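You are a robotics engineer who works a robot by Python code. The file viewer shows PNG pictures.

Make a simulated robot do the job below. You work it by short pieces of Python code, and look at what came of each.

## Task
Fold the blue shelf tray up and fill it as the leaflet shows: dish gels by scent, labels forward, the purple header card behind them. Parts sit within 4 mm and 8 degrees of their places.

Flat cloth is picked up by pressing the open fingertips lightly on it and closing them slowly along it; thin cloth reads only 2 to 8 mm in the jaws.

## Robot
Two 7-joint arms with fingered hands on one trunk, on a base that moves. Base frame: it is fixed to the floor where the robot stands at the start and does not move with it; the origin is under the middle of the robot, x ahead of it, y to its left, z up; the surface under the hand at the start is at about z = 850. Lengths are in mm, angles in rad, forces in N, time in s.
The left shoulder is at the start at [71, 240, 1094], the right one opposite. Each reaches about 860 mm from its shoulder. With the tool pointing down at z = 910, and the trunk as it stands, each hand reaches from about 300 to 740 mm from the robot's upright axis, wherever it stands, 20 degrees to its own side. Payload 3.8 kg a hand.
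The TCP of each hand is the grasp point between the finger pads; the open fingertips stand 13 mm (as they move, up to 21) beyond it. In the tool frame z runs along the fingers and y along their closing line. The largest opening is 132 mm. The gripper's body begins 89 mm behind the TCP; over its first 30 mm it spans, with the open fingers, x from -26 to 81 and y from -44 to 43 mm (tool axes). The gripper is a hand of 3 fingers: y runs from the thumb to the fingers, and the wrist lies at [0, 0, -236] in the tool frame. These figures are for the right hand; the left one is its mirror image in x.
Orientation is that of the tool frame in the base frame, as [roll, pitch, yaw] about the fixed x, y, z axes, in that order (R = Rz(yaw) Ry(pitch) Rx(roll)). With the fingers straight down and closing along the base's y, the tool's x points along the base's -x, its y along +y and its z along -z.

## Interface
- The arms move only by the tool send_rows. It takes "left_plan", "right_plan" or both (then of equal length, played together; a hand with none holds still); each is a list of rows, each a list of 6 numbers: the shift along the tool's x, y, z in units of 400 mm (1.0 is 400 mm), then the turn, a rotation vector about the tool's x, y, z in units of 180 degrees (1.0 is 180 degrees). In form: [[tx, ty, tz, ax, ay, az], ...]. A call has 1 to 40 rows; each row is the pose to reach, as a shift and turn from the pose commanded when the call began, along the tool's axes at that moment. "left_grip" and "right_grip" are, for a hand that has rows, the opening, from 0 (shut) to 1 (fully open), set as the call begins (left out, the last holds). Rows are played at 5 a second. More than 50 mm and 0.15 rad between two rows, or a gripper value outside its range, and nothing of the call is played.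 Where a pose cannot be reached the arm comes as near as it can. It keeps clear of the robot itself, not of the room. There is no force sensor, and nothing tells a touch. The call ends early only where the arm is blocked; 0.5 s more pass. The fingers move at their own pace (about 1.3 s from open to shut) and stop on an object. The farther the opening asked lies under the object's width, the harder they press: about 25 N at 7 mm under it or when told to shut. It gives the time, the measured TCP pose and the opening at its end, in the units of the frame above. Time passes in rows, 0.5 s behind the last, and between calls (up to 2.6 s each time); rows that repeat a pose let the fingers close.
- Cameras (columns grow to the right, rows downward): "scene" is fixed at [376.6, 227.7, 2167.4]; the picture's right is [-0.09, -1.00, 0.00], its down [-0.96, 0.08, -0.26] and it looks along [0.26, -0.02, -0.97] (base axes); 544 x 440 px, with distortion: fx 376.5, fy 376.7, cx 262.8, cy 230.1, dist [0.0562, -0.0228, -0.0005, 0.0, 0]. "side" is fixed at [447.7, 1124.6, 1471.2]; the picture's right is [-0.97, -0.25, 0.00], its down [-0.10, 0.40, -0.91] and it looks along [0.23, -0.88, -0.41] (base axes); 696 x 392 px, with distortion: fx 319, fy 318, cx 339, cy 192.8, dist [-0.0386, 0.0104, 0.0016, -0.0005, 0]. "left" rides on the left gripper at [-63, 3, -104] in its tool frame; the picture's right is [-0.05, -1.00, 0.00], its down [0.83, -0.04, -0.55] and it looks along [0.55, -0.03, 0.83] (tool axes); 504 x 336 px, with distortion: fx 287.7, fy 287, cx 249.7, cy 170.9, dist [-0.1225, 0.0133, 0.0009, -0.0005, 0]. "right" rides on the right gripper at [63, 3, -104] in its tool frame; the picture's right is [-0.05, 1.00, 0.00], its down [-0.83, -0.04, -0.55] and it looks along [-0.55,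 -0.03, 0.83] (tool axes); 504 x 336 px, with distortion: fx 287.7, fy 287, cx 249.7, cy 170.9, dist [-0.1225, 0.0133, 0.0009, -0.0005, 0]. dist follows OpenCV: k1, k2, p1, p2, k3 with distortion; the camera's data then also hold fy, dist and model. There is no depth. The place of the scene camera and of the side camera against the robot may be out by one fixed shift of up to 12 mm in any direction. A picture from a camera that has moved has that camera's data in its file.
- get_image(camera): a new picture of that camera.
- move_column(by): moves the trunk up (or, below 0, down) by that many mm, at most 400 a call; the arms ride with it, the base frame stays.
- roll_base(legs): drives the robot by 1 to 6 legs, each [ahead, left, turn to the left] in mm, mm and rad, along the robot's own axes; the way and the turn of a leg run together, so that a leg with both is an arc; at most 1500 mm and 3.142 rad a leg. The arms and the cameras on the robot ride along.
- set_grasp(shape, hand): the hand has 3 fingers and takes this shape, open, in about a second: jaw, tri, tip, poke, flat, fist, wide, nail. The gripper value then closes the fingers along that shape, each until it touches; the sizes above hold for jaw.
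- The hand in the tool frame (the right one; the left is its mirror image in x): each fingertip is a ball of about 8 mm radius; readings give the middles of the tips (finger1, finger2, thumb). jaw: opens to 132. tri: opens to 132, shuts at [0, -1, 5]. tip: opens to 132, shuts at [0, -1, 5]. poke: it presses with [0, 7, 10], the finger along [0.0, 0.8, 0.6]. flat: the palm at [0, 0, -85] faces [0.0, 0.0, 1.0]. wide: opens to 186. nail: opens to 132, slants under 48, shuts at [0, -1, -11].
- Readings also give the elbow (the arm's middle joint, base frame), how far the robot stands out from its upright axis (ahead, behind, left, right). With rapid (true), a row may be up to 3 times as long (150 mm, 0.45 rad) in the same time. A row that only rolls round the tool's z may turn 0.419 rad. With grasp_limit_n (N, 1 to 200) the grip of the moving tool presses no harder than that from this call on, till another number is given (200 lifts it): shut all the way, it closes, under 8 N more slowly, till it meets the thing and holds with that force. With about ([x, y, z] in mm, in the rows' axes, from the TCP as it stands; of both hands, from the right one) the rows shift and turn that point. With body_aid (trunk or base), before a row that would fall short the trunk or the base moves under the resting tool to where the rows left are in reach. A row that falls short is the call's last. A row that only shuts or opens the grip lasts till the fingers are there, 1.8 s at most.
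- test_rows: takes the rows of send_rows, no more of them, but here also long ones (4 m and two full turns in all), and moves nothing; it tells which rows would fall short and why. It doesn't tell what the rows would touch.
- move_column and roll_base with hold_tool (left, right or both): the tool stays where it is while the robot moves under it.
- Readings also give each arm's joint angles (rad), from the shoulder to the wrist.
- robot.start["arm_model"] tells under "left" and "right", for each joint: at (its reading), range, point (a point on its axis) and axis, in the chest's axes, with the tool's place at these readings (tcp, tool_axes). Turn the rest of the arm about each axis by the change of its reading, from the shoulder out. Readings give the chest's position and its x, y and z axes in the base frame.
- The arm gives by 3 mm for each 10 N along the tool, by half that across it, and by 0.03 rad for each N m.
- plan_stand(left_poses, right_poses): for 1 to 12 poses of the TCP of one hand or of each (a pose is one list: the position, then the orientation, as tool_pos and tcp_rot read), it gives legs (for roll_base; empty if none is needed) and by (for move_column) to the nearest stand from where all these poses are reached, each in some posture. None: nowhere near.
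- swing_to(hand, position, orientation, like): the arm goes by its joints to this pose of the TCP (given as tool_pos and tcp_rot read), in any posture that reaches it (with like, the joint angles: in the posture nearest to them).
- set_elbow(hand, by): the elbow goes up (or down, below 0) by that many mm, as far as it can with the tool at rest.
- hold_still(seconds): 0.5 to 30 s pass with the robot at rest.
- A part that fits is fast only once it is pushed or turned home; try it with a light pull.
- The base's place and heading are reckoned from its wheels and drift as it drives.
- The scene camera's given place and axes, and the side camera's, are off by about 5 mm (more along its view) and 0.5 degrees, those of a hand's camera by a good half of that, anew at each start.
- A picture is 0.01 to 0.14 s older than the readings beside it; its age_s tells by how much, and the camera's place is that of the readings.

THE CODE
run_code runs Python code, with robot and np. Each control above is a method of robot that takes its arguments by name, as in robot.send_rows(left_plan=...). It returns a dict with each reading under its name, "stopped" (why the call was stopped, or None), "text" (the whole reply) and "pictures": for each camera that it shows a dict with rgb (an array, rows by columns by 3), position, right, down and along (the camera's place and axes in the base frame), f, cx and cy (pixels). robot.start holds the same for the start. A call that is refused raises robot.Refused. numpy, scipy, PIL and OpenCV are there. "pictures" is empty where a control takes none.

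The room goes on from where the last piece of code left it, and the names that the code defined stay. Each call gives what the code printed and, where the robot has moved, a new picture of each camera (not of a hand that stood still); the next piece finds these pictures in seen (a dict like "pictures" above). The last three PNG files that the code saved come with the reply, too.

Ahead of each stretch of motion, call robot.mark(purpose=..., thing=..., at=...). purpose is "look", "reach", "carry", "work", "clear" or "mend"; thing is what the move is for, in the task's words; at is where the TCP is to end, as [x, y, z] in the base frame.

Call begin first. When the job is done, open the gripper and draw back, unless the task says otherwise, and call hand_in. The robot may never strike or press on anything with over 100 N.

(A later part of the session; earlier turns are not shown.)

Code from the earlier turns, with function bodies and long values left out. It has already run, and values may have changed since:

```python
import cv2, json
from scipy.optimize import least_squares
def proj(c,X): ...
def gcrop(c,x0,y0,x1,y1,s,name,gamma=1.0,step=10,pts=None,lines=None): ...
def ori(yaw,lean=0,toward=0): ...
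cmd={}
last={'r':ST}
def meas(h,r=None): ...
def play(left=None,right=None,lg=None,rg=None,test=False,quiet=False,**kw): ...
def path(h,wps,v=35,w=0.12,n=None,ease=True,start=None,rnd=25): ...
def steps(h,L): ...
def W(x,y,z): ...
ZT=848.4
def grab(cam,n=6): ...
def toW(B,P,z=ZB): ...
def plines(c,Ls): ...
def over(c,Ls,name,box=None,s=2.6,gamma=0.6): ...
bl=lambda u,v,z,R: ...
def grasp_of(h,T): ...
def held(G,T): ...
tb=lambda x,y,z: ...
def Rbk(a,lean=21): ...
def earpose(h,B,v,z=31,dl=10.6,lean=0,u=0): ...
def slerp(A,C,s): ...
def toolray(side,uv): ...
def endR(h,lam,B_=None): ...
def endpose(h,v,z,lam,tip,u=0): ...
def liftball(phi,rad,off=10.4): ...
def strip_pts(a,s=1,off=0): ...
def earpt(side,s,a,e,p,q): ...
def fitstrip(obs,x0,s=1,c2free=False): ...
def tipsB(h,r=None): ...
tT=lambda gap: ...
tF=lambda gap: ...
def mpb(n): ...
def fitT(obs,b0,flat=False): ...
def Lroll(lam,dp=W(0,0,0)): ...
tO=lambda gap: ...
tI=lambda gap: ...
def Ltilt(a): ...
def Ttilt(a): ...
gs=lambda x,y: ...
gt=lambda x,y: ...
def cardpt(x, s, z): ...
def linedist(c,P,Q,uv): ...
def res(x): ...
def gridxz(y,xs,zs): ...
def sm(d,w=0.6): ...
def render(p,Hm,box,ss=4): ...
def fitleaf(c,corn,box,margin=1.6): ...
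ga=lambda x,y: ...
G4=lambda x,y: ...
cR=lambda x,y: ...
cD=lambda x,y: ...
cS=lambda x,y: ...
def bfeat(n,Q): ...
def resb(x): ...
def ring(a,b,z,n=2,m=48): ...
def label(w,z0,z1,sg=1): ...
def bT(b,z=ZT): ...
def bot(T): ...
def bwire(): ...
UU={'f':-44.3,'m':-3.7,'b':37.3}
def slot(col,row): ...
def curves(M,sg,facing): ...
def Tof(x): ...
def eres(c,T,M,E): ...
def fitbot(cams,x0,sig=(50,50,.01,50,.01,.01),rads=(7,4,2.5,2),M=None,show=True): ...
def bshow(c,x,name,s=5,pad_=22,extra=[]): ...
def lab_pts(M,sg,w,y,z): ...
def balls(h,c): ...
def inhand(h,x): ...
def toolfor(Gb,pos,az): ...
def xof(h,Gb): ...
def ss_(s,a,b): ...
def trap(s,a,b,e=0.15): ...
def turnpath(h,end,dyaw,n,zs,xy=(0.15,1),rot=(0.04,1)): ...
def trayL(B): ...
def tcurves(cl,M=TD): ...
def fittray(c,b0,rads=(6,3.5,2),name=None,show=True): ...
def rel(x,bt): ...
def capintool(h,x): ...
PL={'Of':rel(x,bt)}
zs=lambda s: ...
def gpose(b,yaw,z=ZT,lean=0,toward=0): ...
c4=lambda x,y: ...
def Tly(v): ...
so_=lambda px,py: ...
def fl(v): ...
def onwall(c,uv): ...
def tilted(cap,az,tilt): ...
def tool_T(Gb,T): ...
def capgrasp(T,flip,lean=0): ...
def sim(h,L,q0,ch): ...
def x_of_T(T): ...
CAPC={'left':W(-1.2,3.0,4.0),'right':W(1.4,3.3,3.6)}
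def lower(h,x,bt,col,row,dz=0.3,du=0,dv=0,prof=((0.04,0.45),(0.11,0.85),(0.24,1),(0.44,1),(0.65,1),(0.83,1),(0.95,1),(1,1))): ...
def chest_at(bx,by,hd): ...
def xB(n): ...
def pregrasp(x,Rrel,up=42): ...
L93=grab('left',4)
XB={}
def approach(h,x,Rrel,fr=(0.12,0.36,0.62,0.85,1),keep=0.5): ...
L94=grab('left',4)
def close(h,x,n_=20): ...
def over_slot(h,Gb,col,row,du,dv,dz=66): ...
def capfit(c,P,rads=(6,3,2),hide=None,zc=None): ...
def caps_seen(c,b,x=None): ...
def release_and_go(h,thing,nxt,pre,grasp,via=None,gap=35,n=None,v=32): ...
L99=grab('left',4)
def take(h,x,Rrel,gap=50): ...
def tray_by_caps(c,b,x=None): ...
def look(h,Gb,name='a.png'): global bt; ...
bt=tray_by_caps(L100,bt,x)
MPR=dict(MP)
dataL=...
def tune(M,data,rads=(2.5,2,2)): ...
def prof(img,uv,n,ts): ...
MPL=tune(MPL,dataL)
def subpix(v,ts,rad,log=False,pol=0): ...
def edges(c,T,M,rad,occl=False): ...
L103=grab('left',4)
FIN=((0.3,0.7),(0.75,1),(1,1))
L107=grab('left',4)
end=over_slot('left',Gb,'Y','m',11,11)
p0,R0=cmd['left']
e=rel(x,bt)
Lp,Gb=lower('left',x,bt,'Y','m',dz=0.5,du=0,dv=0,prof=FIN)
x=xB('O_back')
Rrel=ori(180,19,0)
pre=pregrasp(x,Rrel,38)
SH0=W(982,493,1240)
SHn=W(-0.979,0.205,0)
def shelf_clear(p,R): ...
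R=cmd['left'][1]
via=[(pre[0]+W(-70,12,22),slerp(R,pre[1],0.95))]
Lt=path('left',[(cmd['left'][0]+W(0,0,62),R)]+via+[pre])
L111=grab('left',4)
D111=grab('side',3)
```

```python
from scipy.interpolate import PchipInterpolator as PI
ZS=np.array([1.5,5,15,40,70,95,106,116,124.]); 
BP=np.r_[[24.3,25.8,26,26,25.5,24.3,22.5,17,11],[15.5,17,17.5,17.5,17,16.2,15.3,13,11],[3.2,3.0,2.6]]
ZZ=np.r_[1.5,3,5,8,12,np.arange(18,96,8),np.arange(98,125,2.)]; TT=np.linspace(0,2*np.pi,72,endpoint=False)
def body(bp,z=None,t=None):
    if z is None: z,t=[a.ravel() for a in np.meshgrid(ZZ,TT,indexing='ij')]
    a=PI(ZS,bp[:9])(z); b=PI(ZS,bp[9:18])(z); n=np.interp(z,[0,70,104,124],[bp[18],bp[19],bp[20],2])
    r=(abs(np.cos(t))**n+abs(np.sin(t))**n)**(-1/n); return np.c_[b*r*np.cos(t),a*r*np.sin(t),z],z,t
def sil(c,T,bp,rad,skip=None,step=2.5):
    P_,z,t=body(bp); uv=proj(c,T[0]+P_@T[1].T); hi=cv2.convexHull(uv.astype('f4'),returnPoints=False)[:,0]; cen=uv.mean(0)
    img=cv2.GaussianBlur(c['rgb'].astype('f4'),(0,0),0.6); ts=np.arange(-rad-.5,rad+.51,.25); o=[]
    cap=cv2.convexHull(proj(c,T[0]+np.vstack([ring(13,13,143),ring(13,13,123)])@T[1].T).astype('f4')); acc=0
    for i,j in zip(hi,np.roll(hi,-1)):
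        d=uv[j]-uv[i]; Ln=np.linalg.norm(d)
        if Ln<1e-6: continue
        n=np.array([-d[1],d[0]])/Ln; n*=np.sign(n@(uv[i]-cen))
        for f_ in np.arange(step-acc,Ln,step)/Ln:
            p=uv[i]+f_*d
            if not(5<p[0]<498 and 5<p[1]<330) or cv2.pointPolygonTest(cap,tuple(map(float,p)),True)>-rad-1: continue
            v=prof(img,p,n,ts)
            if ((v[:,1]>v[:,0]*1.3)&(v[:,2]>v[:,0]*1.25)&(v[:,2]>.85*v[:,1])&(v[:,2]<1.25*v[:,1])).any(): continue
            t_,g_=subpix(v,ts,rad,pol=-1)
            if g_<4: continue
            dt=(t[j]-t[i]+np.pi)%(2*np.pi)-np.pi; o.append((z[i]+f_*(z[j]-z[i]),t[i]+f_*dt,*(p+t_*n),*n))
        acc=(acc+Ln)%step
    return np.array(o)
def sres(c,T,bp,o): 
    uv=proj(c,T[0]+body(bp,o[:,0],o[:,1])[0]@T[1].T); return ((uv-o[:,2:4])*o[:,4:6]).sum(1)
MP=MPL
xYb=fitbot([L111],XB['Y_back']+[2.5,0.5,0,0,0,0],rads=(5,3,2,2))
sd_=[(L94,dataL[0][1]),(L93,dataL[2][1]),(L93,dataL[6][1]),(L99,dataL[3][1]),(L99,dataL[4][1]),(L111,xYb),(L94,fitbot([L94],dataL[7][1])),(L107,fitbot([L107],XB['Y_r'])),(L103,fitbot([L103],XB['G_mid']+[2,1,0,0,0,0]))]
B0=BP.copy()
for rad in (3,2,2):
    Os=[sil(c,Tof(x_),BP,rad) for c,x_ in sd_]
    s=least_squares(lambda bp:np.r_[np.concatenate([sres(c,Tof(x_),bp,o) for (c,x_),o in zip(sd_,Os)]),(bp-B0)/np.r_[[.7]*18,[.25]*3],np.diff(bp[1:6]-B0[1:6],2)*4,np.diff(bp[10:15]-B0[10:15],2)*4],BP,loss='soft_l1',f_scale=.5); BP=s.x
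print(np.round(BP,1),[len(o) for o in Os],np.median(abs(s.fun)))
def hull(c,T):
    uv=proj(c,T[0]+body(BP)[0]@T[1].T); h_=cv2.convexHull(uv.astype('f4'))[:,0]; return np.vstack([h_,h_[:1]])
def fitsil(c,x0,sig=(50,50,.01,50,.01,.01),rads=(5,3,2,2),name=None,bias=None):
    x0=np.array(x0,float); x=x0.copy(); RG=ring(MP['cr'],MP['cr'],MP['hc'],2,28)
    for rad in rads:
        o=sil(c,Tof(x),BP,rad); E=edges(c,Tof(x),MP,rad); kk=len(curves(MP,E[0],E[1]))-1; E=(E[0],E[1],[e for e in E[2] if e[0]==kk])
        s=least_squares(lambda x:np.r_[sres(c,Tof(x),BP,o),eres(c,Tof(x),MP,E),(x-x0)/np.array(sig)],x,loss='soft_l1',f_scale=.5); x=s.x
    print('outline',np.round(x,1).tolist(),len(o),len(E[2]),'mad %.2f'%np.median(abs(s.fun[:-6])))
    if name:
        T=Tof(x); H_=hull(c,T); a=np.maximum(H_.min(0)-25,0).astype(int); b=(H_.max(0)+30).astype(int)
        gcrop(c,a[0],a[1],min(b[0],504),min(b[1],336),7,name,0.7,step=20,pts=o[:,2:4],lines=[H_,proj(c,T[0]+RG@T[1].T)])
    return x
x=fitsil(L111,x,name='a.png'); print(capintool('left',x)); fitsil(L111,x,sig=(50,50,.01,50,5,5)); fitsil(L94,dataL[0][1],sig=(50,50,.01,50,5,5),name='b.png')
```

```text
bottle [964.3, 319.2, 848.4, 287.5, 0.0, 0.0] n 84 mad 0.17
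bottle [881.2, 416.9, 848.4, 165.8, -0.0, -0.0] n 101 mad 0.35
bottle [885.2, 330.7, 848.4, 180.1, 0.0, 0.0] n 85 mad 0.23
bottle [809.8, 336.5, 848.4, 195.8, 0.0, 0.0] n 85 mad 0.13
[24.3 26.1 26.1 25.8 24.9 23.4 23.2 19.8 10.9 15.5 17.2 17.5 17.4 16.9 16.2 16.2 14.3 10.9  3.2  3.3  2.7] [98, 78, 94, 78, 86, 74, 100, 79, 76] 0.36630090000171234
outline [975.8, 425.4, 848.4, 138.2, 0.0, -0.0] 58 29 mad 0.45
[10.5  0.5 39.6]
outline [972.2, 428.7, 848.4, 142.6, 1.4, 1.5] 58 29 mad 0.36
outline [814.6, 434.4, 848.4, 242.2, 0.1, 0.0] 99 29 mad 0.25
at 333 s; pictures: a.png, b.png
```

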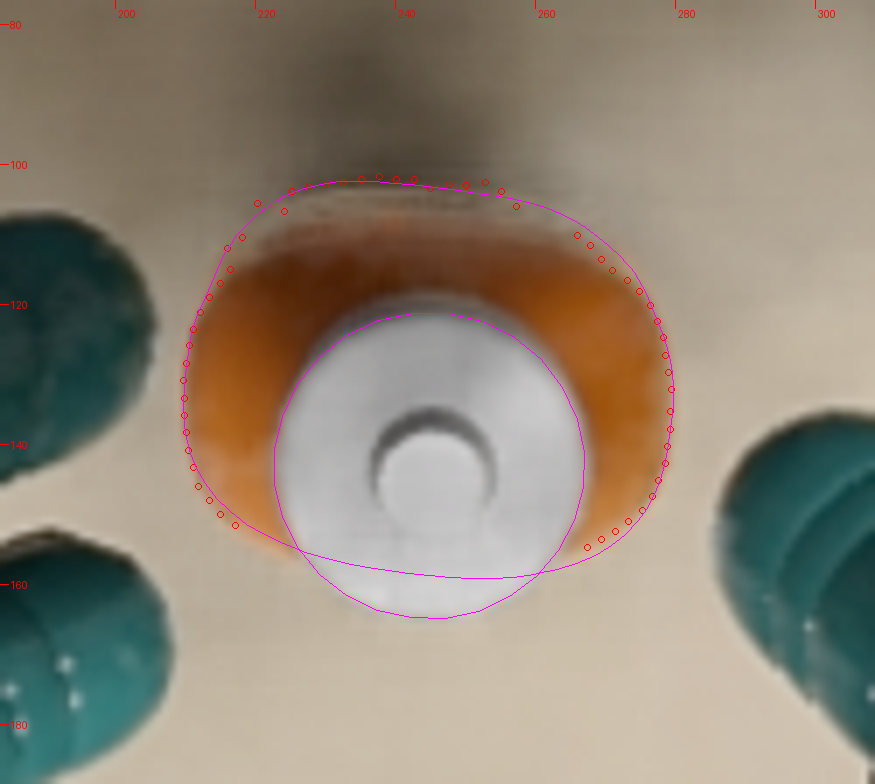

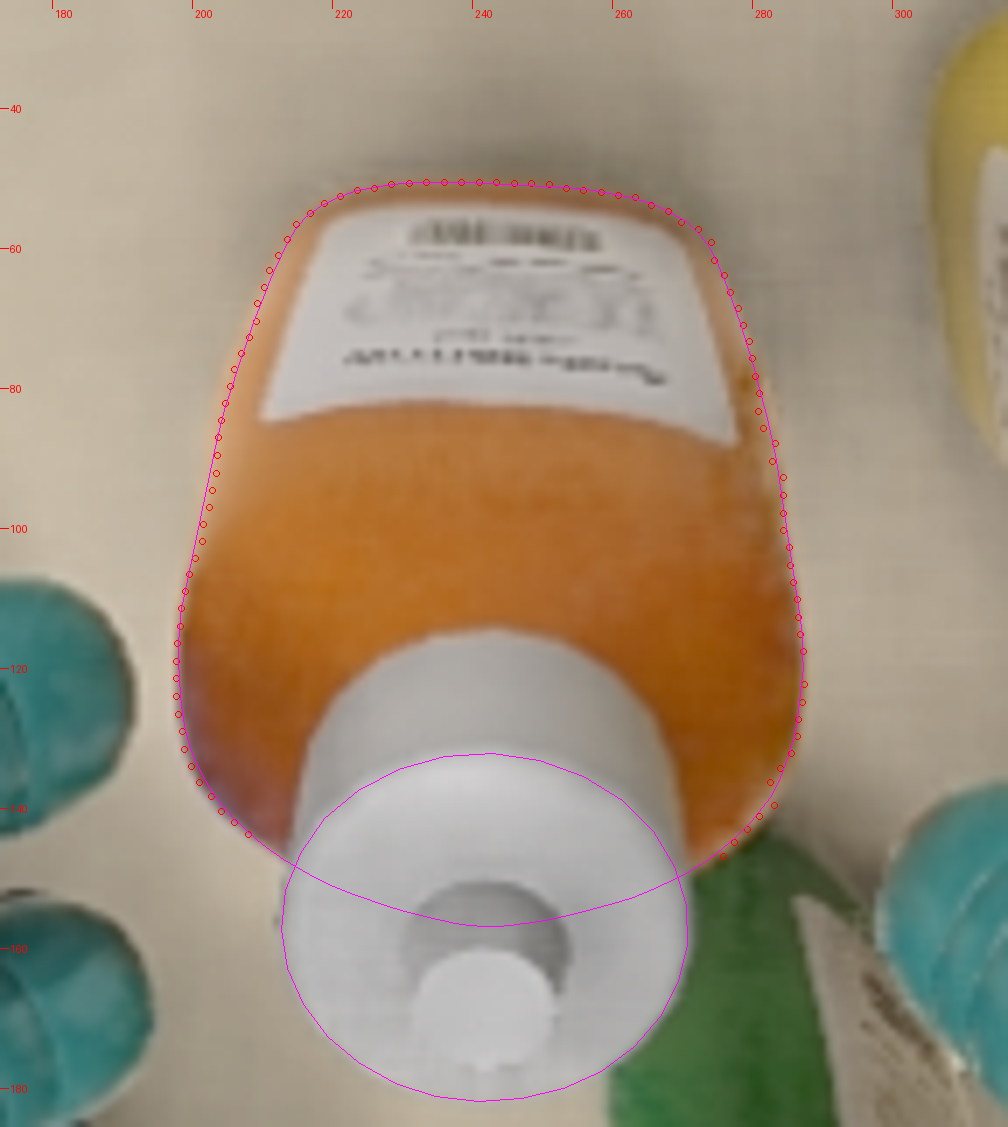

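```python
xa=fitbot([L93],[973.5,424,ZT,143,0,0],rads=(6,4,2,2)); bshow(L93,xa,'b.png',s=6)
xb=fitbot([L94],[974,424.5,ZT,143,0,0],rads=(6,4,2,2))
xd=fitbot([D111],[977,422.4,ZT,143,0,0],rads=(2,1.5,1.5))
```

```text
bottle [970.8, 424.5, 848.4, 143.2, -0.0, -0.0] n 47 mad 0.67
bottle [972.8, 424.9, 848.4, 142.4, -0.0, 0.0] n 40 mad 0.86
bottle [975.6, 424.9, 848.4, 141.4, -0.0, -0.0] n 121 mad 0.34
at 333 s; pictures: b.png
```

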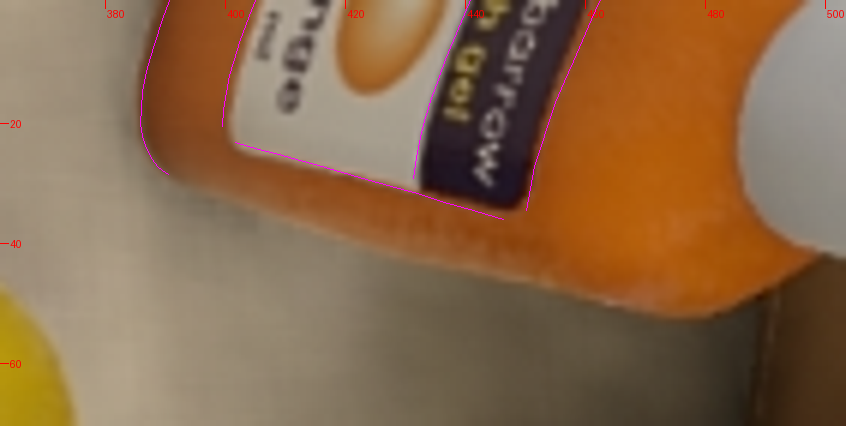

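```python
x=fitsil(L111,[975.8,425.4,ZT,142.6,0,0],sig=(50,50,.01,.01,.01,.01))
r=play(left=approach('left',x,Rrel),lg=50/132)
La=grab('left',4); Da=grab('side',6); x=fitsil(La,x,sig=(50,50,.01,.01,.01,.01),name='a.png'); e=capintool('left',x)-CAPC['left']; print('off',e)
assert np.abs(e[:2]).max()<3.2 and abs(e[2])<3.5
r=play(left=[cmd['left']]*2,lg=0,grasp_limit_n=20); print(r['left_fingertips'])
Lb=grab('left',4); xb=fitsil(Lb,x,sig=(50,50,.01,.01,.01,.01),name='b.png'); xa=x.copy()
```

```text
outline [975.8, 425.4, 848.4, 142.6, 0.0, -0.0] 57 29 mad 0.48
sideways [-2.  -0.3 -0. ] along 38.7 turn [-0.3 -0.1  0. ]
t 333.9 stopped None
  left [971.3 425.7 983.1] err [-0.7  2.3 -1.9] rot [-0.1  0.2 -0.1] gap 49.7 q [1.83, 1.29, -1.14, 0.97, -1.43, 1.44, -1.88] elb [625.8, 541.7, 1151.7]
outline [974.7, 424.8, 848.4, 142.6, 0.0, 0.0] 57 29 mad 0.51
off [-0.7 -1.7 -1.3]
t 335.8 stopped None
  left [971.2 425.8 983.3] err [-0.8  2.4 -1.7] rot [0.1 0.3 0. ] gap 17.7 q [1.83, 1.29, -1.14, 0.97, -1.43, 1.44, -1.88] elb [625.8, 541.7, 1151.7]
[[-12.2, 15.5, 5.4], [11.9, 18.1, 4.8], [-0.3, -17.4, 4.3]]
outline [976.3, 424.6, 848.4, 142.6, 0.0, 0.0] 31 26 mad 0.61
at 336 s; pictures: scene, left, side, a.png, b.png
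```

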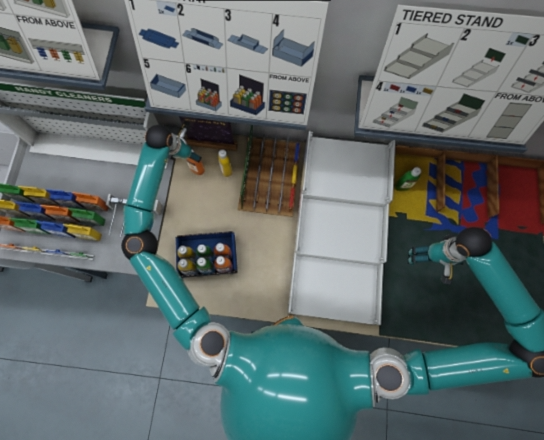

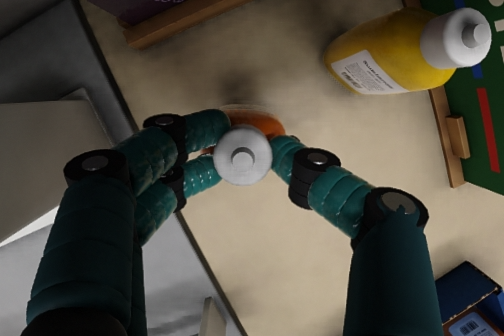

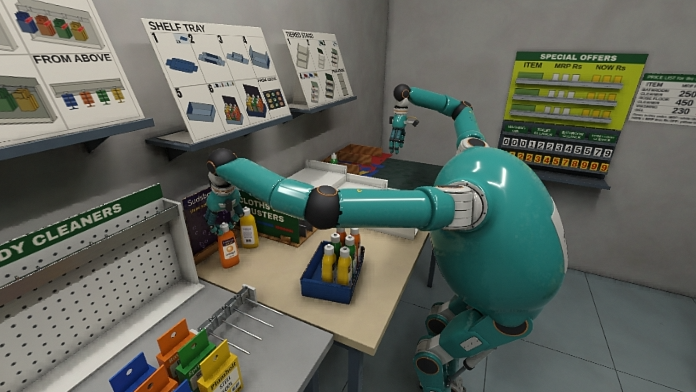

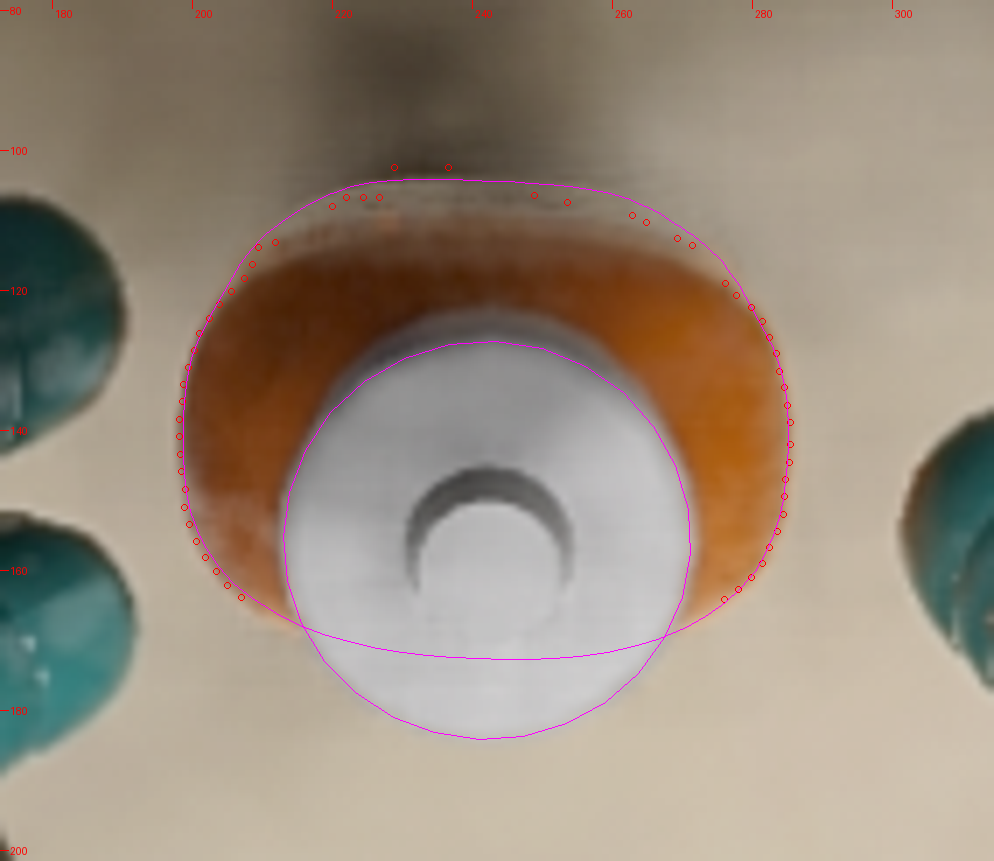

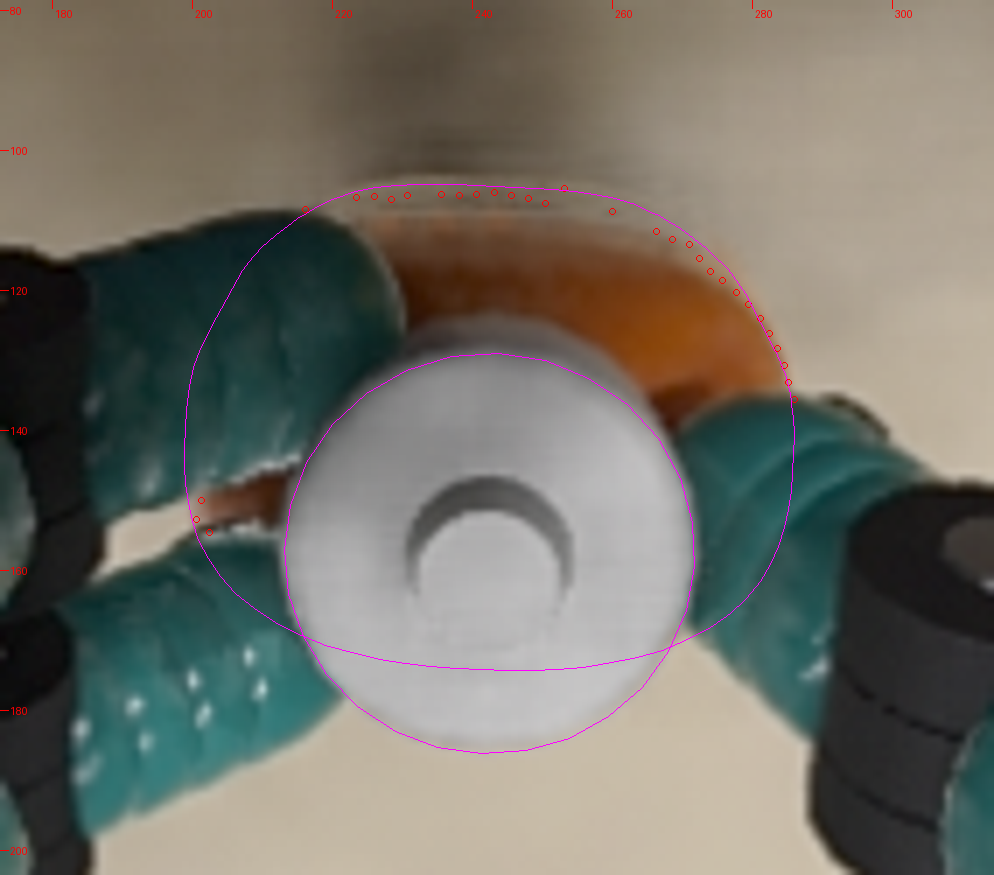

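```python
Gb=inhand('left',np.r_[(xa[:2]+xb[:2])/2,xa[2:]]); end=over_slot('left',Gb,'O','b',6,6)
robot.mark(purpose='carry',thing='orange dish gel',at=over_slot('left',Gb,'O','b',0,0,0)[0].tolist())
p0,R0=cmd['left']; pa,Ra_=meas('left')
L1_=[(p0+W(-1,0,6),R0),(p0+W(-8,1,18),R0),(p0+W(-22,2,30),R0),(p0+W(-38,2,38),R0)]
print([shelf_clear(*q_) for q_ in L1_])
r=play(left=L1_)
Lc_=grab('left',4); Db=grab('side',8)
MP=MPR
d0=fitbot([Da],[975.6,424.9,ZT,142.6,0,0],sig=(50,3,3,.01,3,3),rads=(2,1.5,1.5)); print('pred',np.round(xof('left',Gb),1))
d1=fitbot([Db],d0+np.r_[meas('left')[0]-pa,0,0,0],sig=(50,3,3,.01,3,3),rads=(2,1.5,1.5))
MP=MPL
bshow(Db,d1,'a.png',s=12,pad_=8); bshow(Da,d0,'b.png',s=12,pad_=8)
x=fitsil(Lc_,xof('left',Gb),sig=(50,50,.01,.01,3,3),name='c.png'); fitsil(Lb,xb,sig=(50,50,.01,.01,3,3));fitsil(La,xa,sig=(50,50,.01,.01,3,3))
```

```text
[34, 38, 50, 60]
t 337.1 stopped None
  left [ 929.8  425.1 1023.4] err [-4.2 -0.3  0.4] rot [0.1 0.1 0.2] gap 17.7 q [1.85, 1.42, -1.11, 1.21, -1.41, 1.49, -1.75] elb [599.1, 575.4, 1170.6]
bottle [975.3, 424.6, 849.8, 142.6, 0.1, 0.2] n 121 mad 0.19
pred [934.4 423.9 888.5 142.7  -0.   -0.1]
bottle [932.3, 418.5, 891.6, 142.6, -4.7, -0.6] n 120 mad 0.13
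outline [927.8, 420.5, 888.5, 142.7, -2.3, 2.4] 37 29 mad 0.48
outline [971.6, 425.4, 848.4, 142.6, 0.4, 2.0] 34 29 mad 0.50
outline [971.2, 428.1, 848.4, 142.6, 1.5, 1.5] 72 29 mad 0.50
at 337 s; pictures: scene, left, side, a.png, b.png, c.png
```

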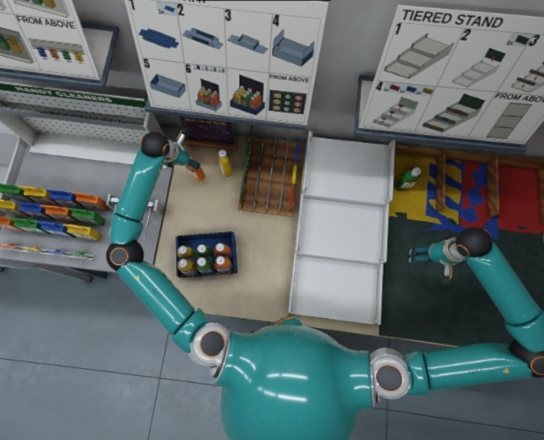

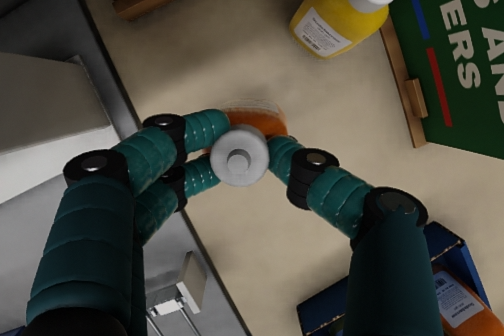

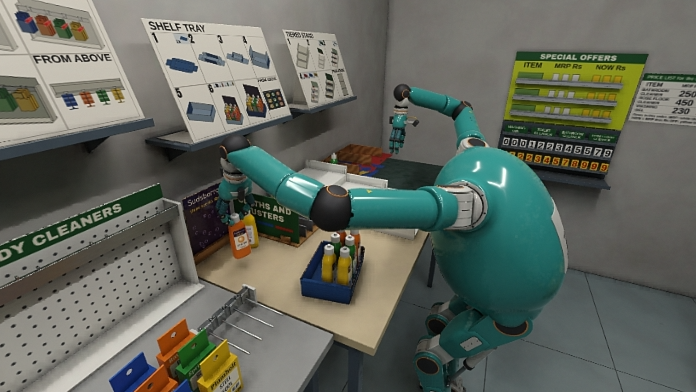

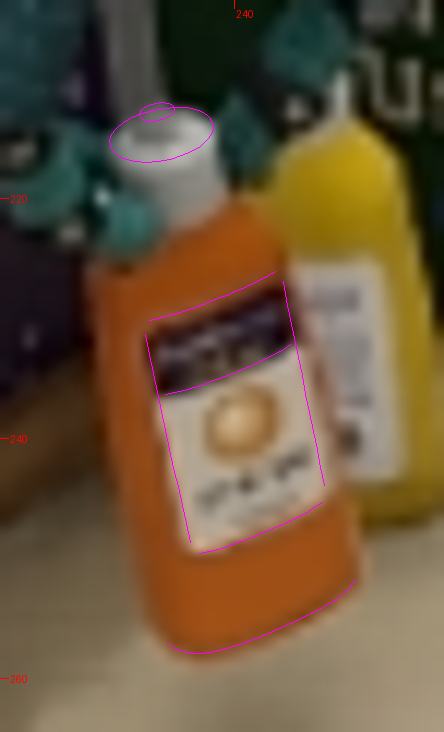

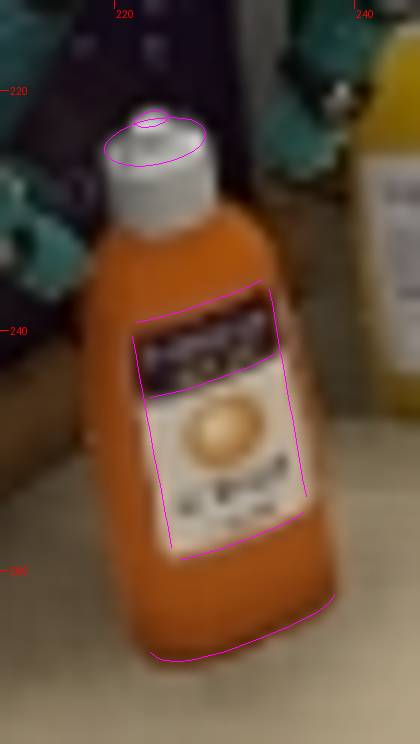

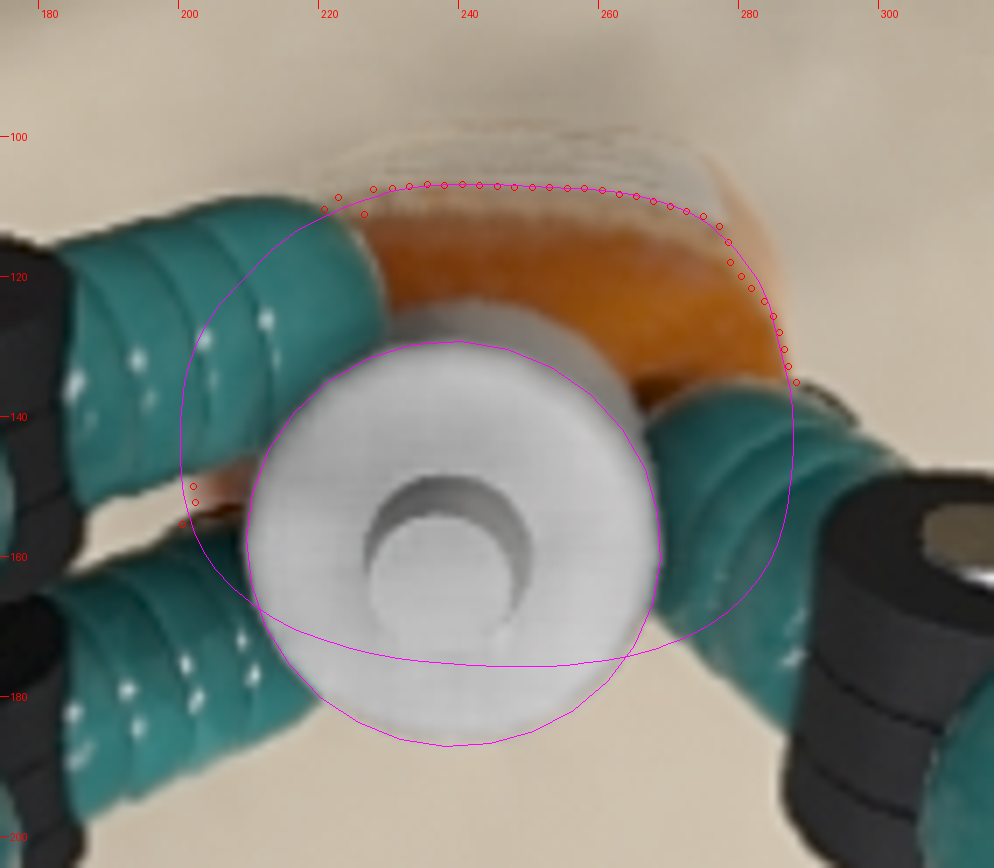

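```python
def jointfit(cl,cd,x0,doff,sig=(50,50,1,1.5,9,9),rads=(4,2.5,2,2)):
    x0=np.array(x0,float); x=x0.copy(); dd=np.zeros(3)
    for rad in rads:
        El=edges(cl,Tof(x),MPL,rad); Ed=edges(cd,Tof(x+np.r_[doff+dd,0,0,0]),MPR,1.5) if cd else None
        s=least_squares(lambda v:np.r_[eres(cl,Tof(v[:6]),MPL,El),eres(cd,Tof(v[:6]+np.r_[doff+v[6:],0,0,0]),MPR,Ed) if cd else [],(v[:6]-x0)/np.array(sig),v[6:]/1.0],np.r_[x,dd],loss='soft_l1',f_scale=.5); x=s.x[:6]; dd=s.x[6:]
    print('joint',np.round(x,1).tolist(),np.round(dd,1),len(El[2]),'mad %.2f'%np.median(abs(s.fun))); return x
doff=d0[:3]-xa[:3]
xp=xof('left',Gb); capw=Tof(xp)[0]+Tof(xp)[1]@W(0,0,133.5); x0=np.r_[xp[:4],-4.7,-0.8]; x0[:3]=capw-Tof(x0)[1]@W(0,0,133.5)
x=jointfit(Lc_,Db,x0,doff); x2=jointfit(Lc_,None,x,doff)
bshow(Lc_,x,'a.png',s=8); print(capintool('left',x),last['r']['left_fingertips'])
```

```text
joint [933.3, 415.9, 887.7, 143.3, -4.2, 0.1] [-0.1 -0.  -0.2] 66 mad 0.15
joint [933.2, 415.9, 887.7, 143.3, -4.2, 0.2] [0. 0. 0.] 66 mad 0.17
[-1.7  2.7  3.3] [[-11.7, 16.2, 5.2], [11.0, 17.0, 4.9], [0.0, -16.2, 4.4]]
at 337 s; pictures: a.png
```

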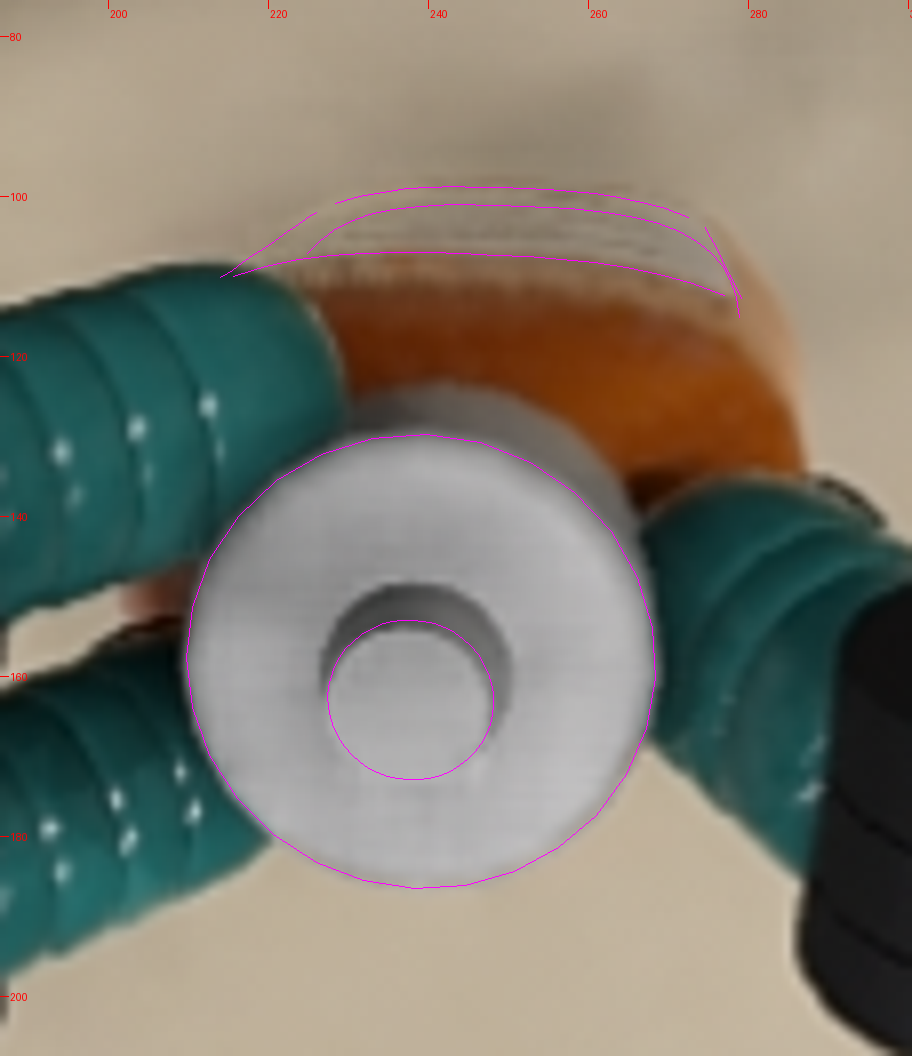

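```python
Gb=inhand('left',x); end=over_slot('left',Gb,'O','b',8,8); p0,R0=cmd['left']
Lp=path('left',[(W(880,418,end[0][2]),slerp(R0,end[1],0.35)),(end[0]+W(55,8,0),end[1]),end],v=25,w=0.1,rnd=25)
print(len(Lp),steps('left',Lp),[np.round(p[0]).tolist() for p in Lp])
r=play(left=Lp)
x,L112=look('left',Gb); bshow(L112,x,'b.png',s=8); print(np.round(xof('left',Gb),1))
```

```text
13 (np.float64(24.34858549448737), 0.08563391979651053) [[926.0, 424.0, 1028.0], [909.0, 422.0, 1037.0], [888.0, 418.0, 1047.0], [866.0, 412.0, 1052.0], [843.0, 402.0, 1053.0], [821.0, 393.0, 1053.0], [799.0, 383.0, 1053.0], [777.0, 374.0, 1053.0], [754.0, 365.0, 1053.0], [731.0, 358.0, 1053.0], [707.0, 354.0, 1053.0], [692.0, 351.0, 1053.0], [686.0, 350.0, 1053.0]]
t 339.9 stopped None
  left [ 684.3  350.8 1051.9] err [-1.4  0.4 -1.1] rot [-0.   0.1 -0.1] gap 17.8 q [2.05, 1.67, -1.05, 2.27, -1.33, 1.74, -0.27] elb [538.9, 619.4, 1211.3]
bottle [689.7, 353.7, 916.7, 180.4, -0.5, -0.4] n 59 mad 0.18
tray [640.2, 403.2, 0.0] n 74 {0: (7, 0.8), 1: (8, -0.1), 2: (8, -0.5), 3: (24, 0.1), 4: (1, -1.1), 5: (6, 0.3), 6: (10, 0.1), 7: (10, -0.2)}
  tray by caps {'Of': [644.4, 402.8], 'Gf': [644.6, 402.8], 'Om': [644.3, 402.1]}
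in tray: by caps [ 45.5 -48.7  65.7   0.6] by edges [ 49.5 -49.5  65.7   0.4]
[686.8 353.5 915.9 179.7  -0.    0.1]
at 340 s; pictures: scene, left, side, a.png, b.png
```

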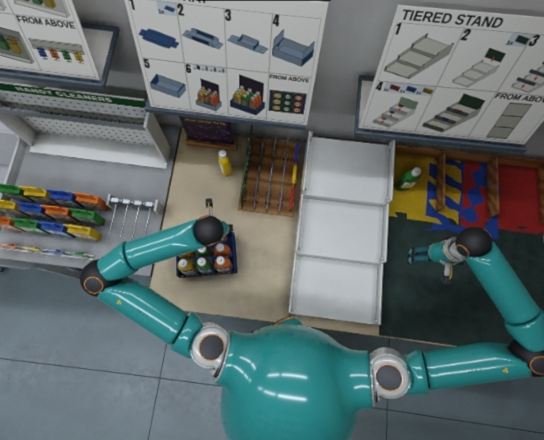

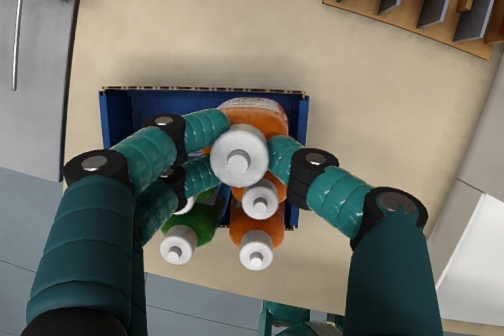

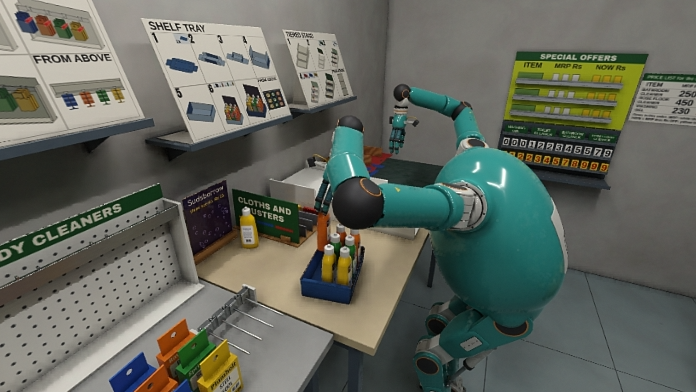

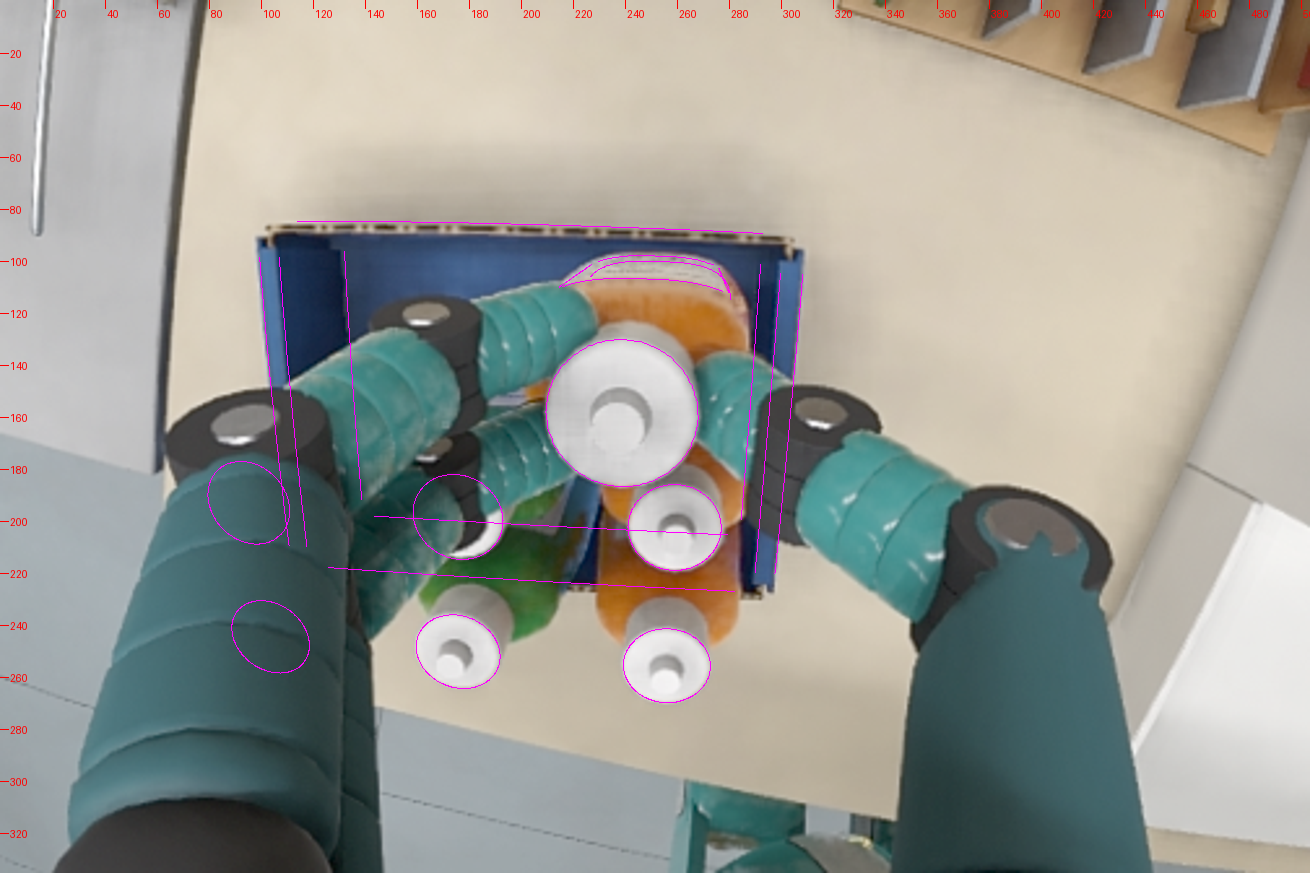

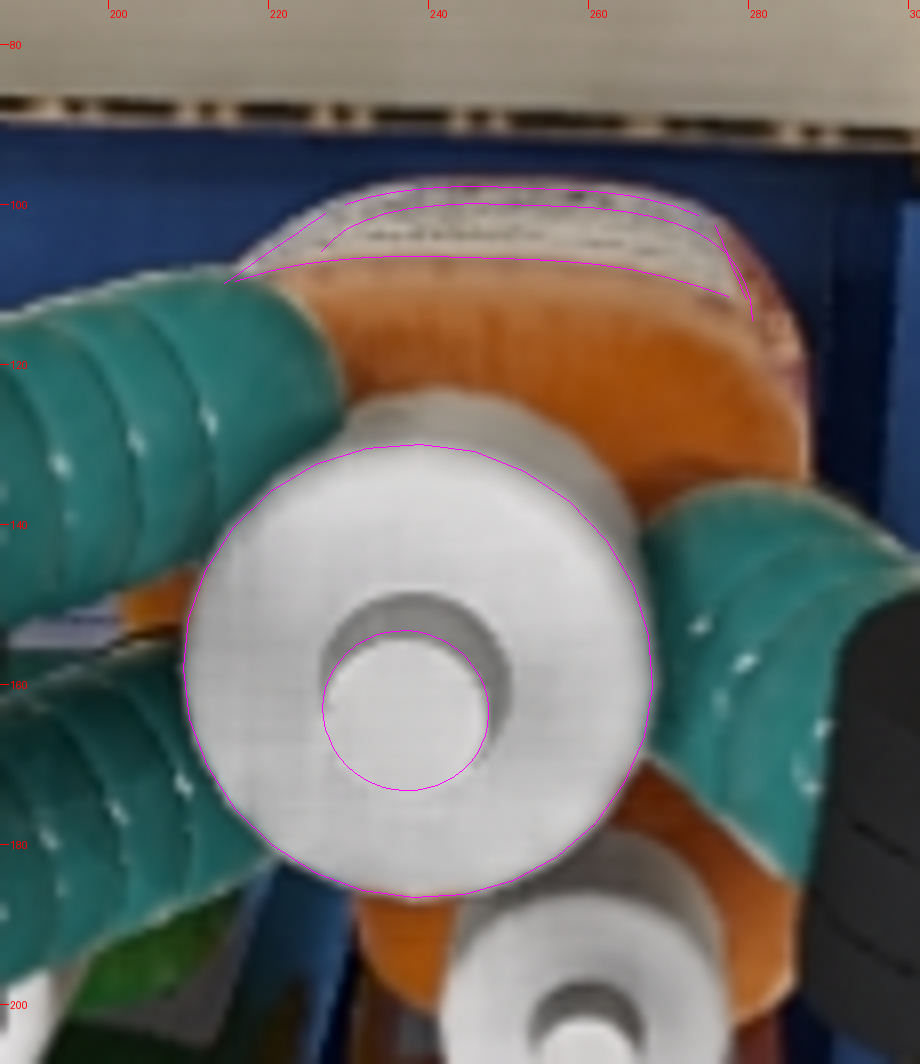

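```python
def wallprofile(c,b,side,vs,z=52):
    us=np.arange(60,80,.25); img=c['rgb'].astype('f4'); acc=[]
    for v_ in vs:
        uv=proj(c,toW(b,np.c_[side*us,np.full(len(us),v_),np.full(len(us),z)])).astype('f4'); acc.append(cv2.remap(img,uv[:,0][None],uv[:,1][None],cv2.INTER_CUBIC)[0])
    a=np.mean(acc,0); print('side',side,' '.join('%.0f:%d/%d'%(u_,p[0],p[2]) for u_,p in zip(us[16:64:4],a[16:64:4])))
wallprofile(L112,bt,1,np.arange(-80,-20,2.)); wallprofile(L112,bt,1,np.arange(20,80,2.)); wallprofile(L112,bt,-1,np.arange(-33,-22,1.)); wallprofile(L112,bt,-1,np.arange(-92,-86,1.))
gcrop(L112,195,185,315,260,10,'a.png',0.6,step=10,lines=plines(L112,[toW(bt,[(-u_,-100,52),(-u_,0,52)]) for u_ in (67.9,71.3)]))
gcrop(L112,90,70,320,125,5.5,'b.png',0.6,step=10,lines=plines(L112,[toW(bt,[(u_,-100,52),(u_,100,52)]) for u_ in (67.9,71.3)]))
```

```text
side 1 64:20/50 65:16/50 66:11/39 67:28/39 68:73/61 69:68/44 70:63/38 71:116/93 72:136/112 73:133/108 74:136/111 75:141/115
side 1 64:14/46 65:14/47 66:20/44 67:66/66 68:116/91 69:82/49 70:96/65 71:137/109 72:139/112 73:140/112 74:141/113 75:143/114
side -1 64:35/15 65:39/15 66:42/13 67:46/9 68:57/10 69:78/22 70:91/28 71:91/24 72:123/54 73:144/73 74:142/70 75:141/68
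side -1 64:12/29 65:8/18 66:9/11 67:12/6 68:26/11 69:57/31 70:84/49 71:98/59 72:160/120 73:190/150 74:181/141 75:179/138
at 340 s; pictures: a.png, b.png
```

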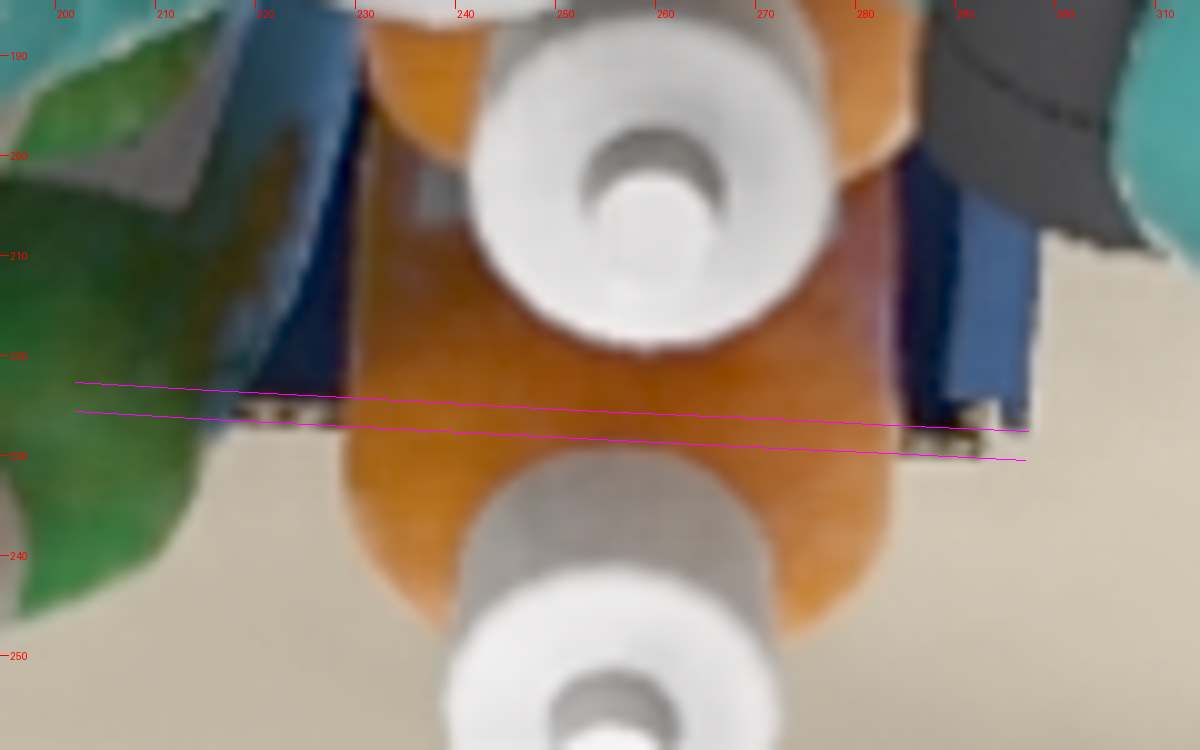

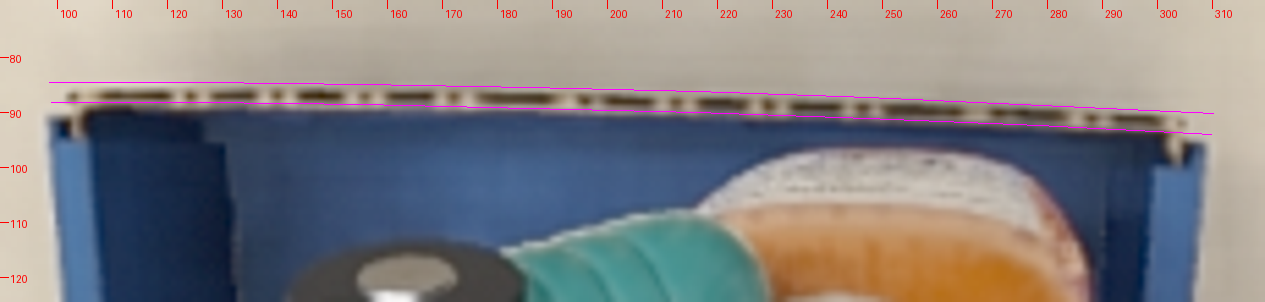

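```python
UU['b']=37.0
Lp,Gb=lower('left',x,bt,'O','b',dz=7,du=2,dv=1.5,prof=((0.02,0.4),(0.08,0.8),(0.2,1),(0.42,1),(0.68,1),(0.9,1),(1,1)))
t=play(left=Lp,test=True)
r=play(left=Lp)
x,L113=look('left',Gb); bshow(L113,x,'b.png',s=8)
```

```text
shift [ -5.5  -9.2 -58.7] turn [ 0.5  0.4 -0.6]
every row is in reach
left fingertips at the last pose, as now bent (base frame): [[694.0, 357.0, 994.0], [671.0, 359.0, 987.0], [681.0, 326.0, 990.0]]
t 341.8 stopped None
  left [679.5 341.3 995. ] err [-0.7  0.   0.7] rot [-0.1  0.1 -0.1] gap 17.9 q [1.99, 1.66, -1.16, 2.37, -1.44, 1.62, -0.2] elb [544.6, 618.9, 1198.4]
bottle [686.1, 345.2, 859.9, 179.5, 0.3, -0.7] n 58 mad 0.19
tray [644.7, 401.5, 0.0] n 55 {0: (8, 1.0), 1: (9, -0.2), 2: (9, -0.7), 5: (4, 0.4), 6: (12, 0.1), 7: (12, -0.1), 8: (1, -0.0)}
  tray by caps {'Of': [645.0, 401.3], 'Om': [644.9, 400.6], 'Ym': [645.5, 401.7]}
in tray: by caps [ 41.2 -55.8   8.9  -0.3] by edges [ 41.4 -56.3   8.9  -0.5]
at 342 s; pictures: scene, left, side, a.png, b.png
```

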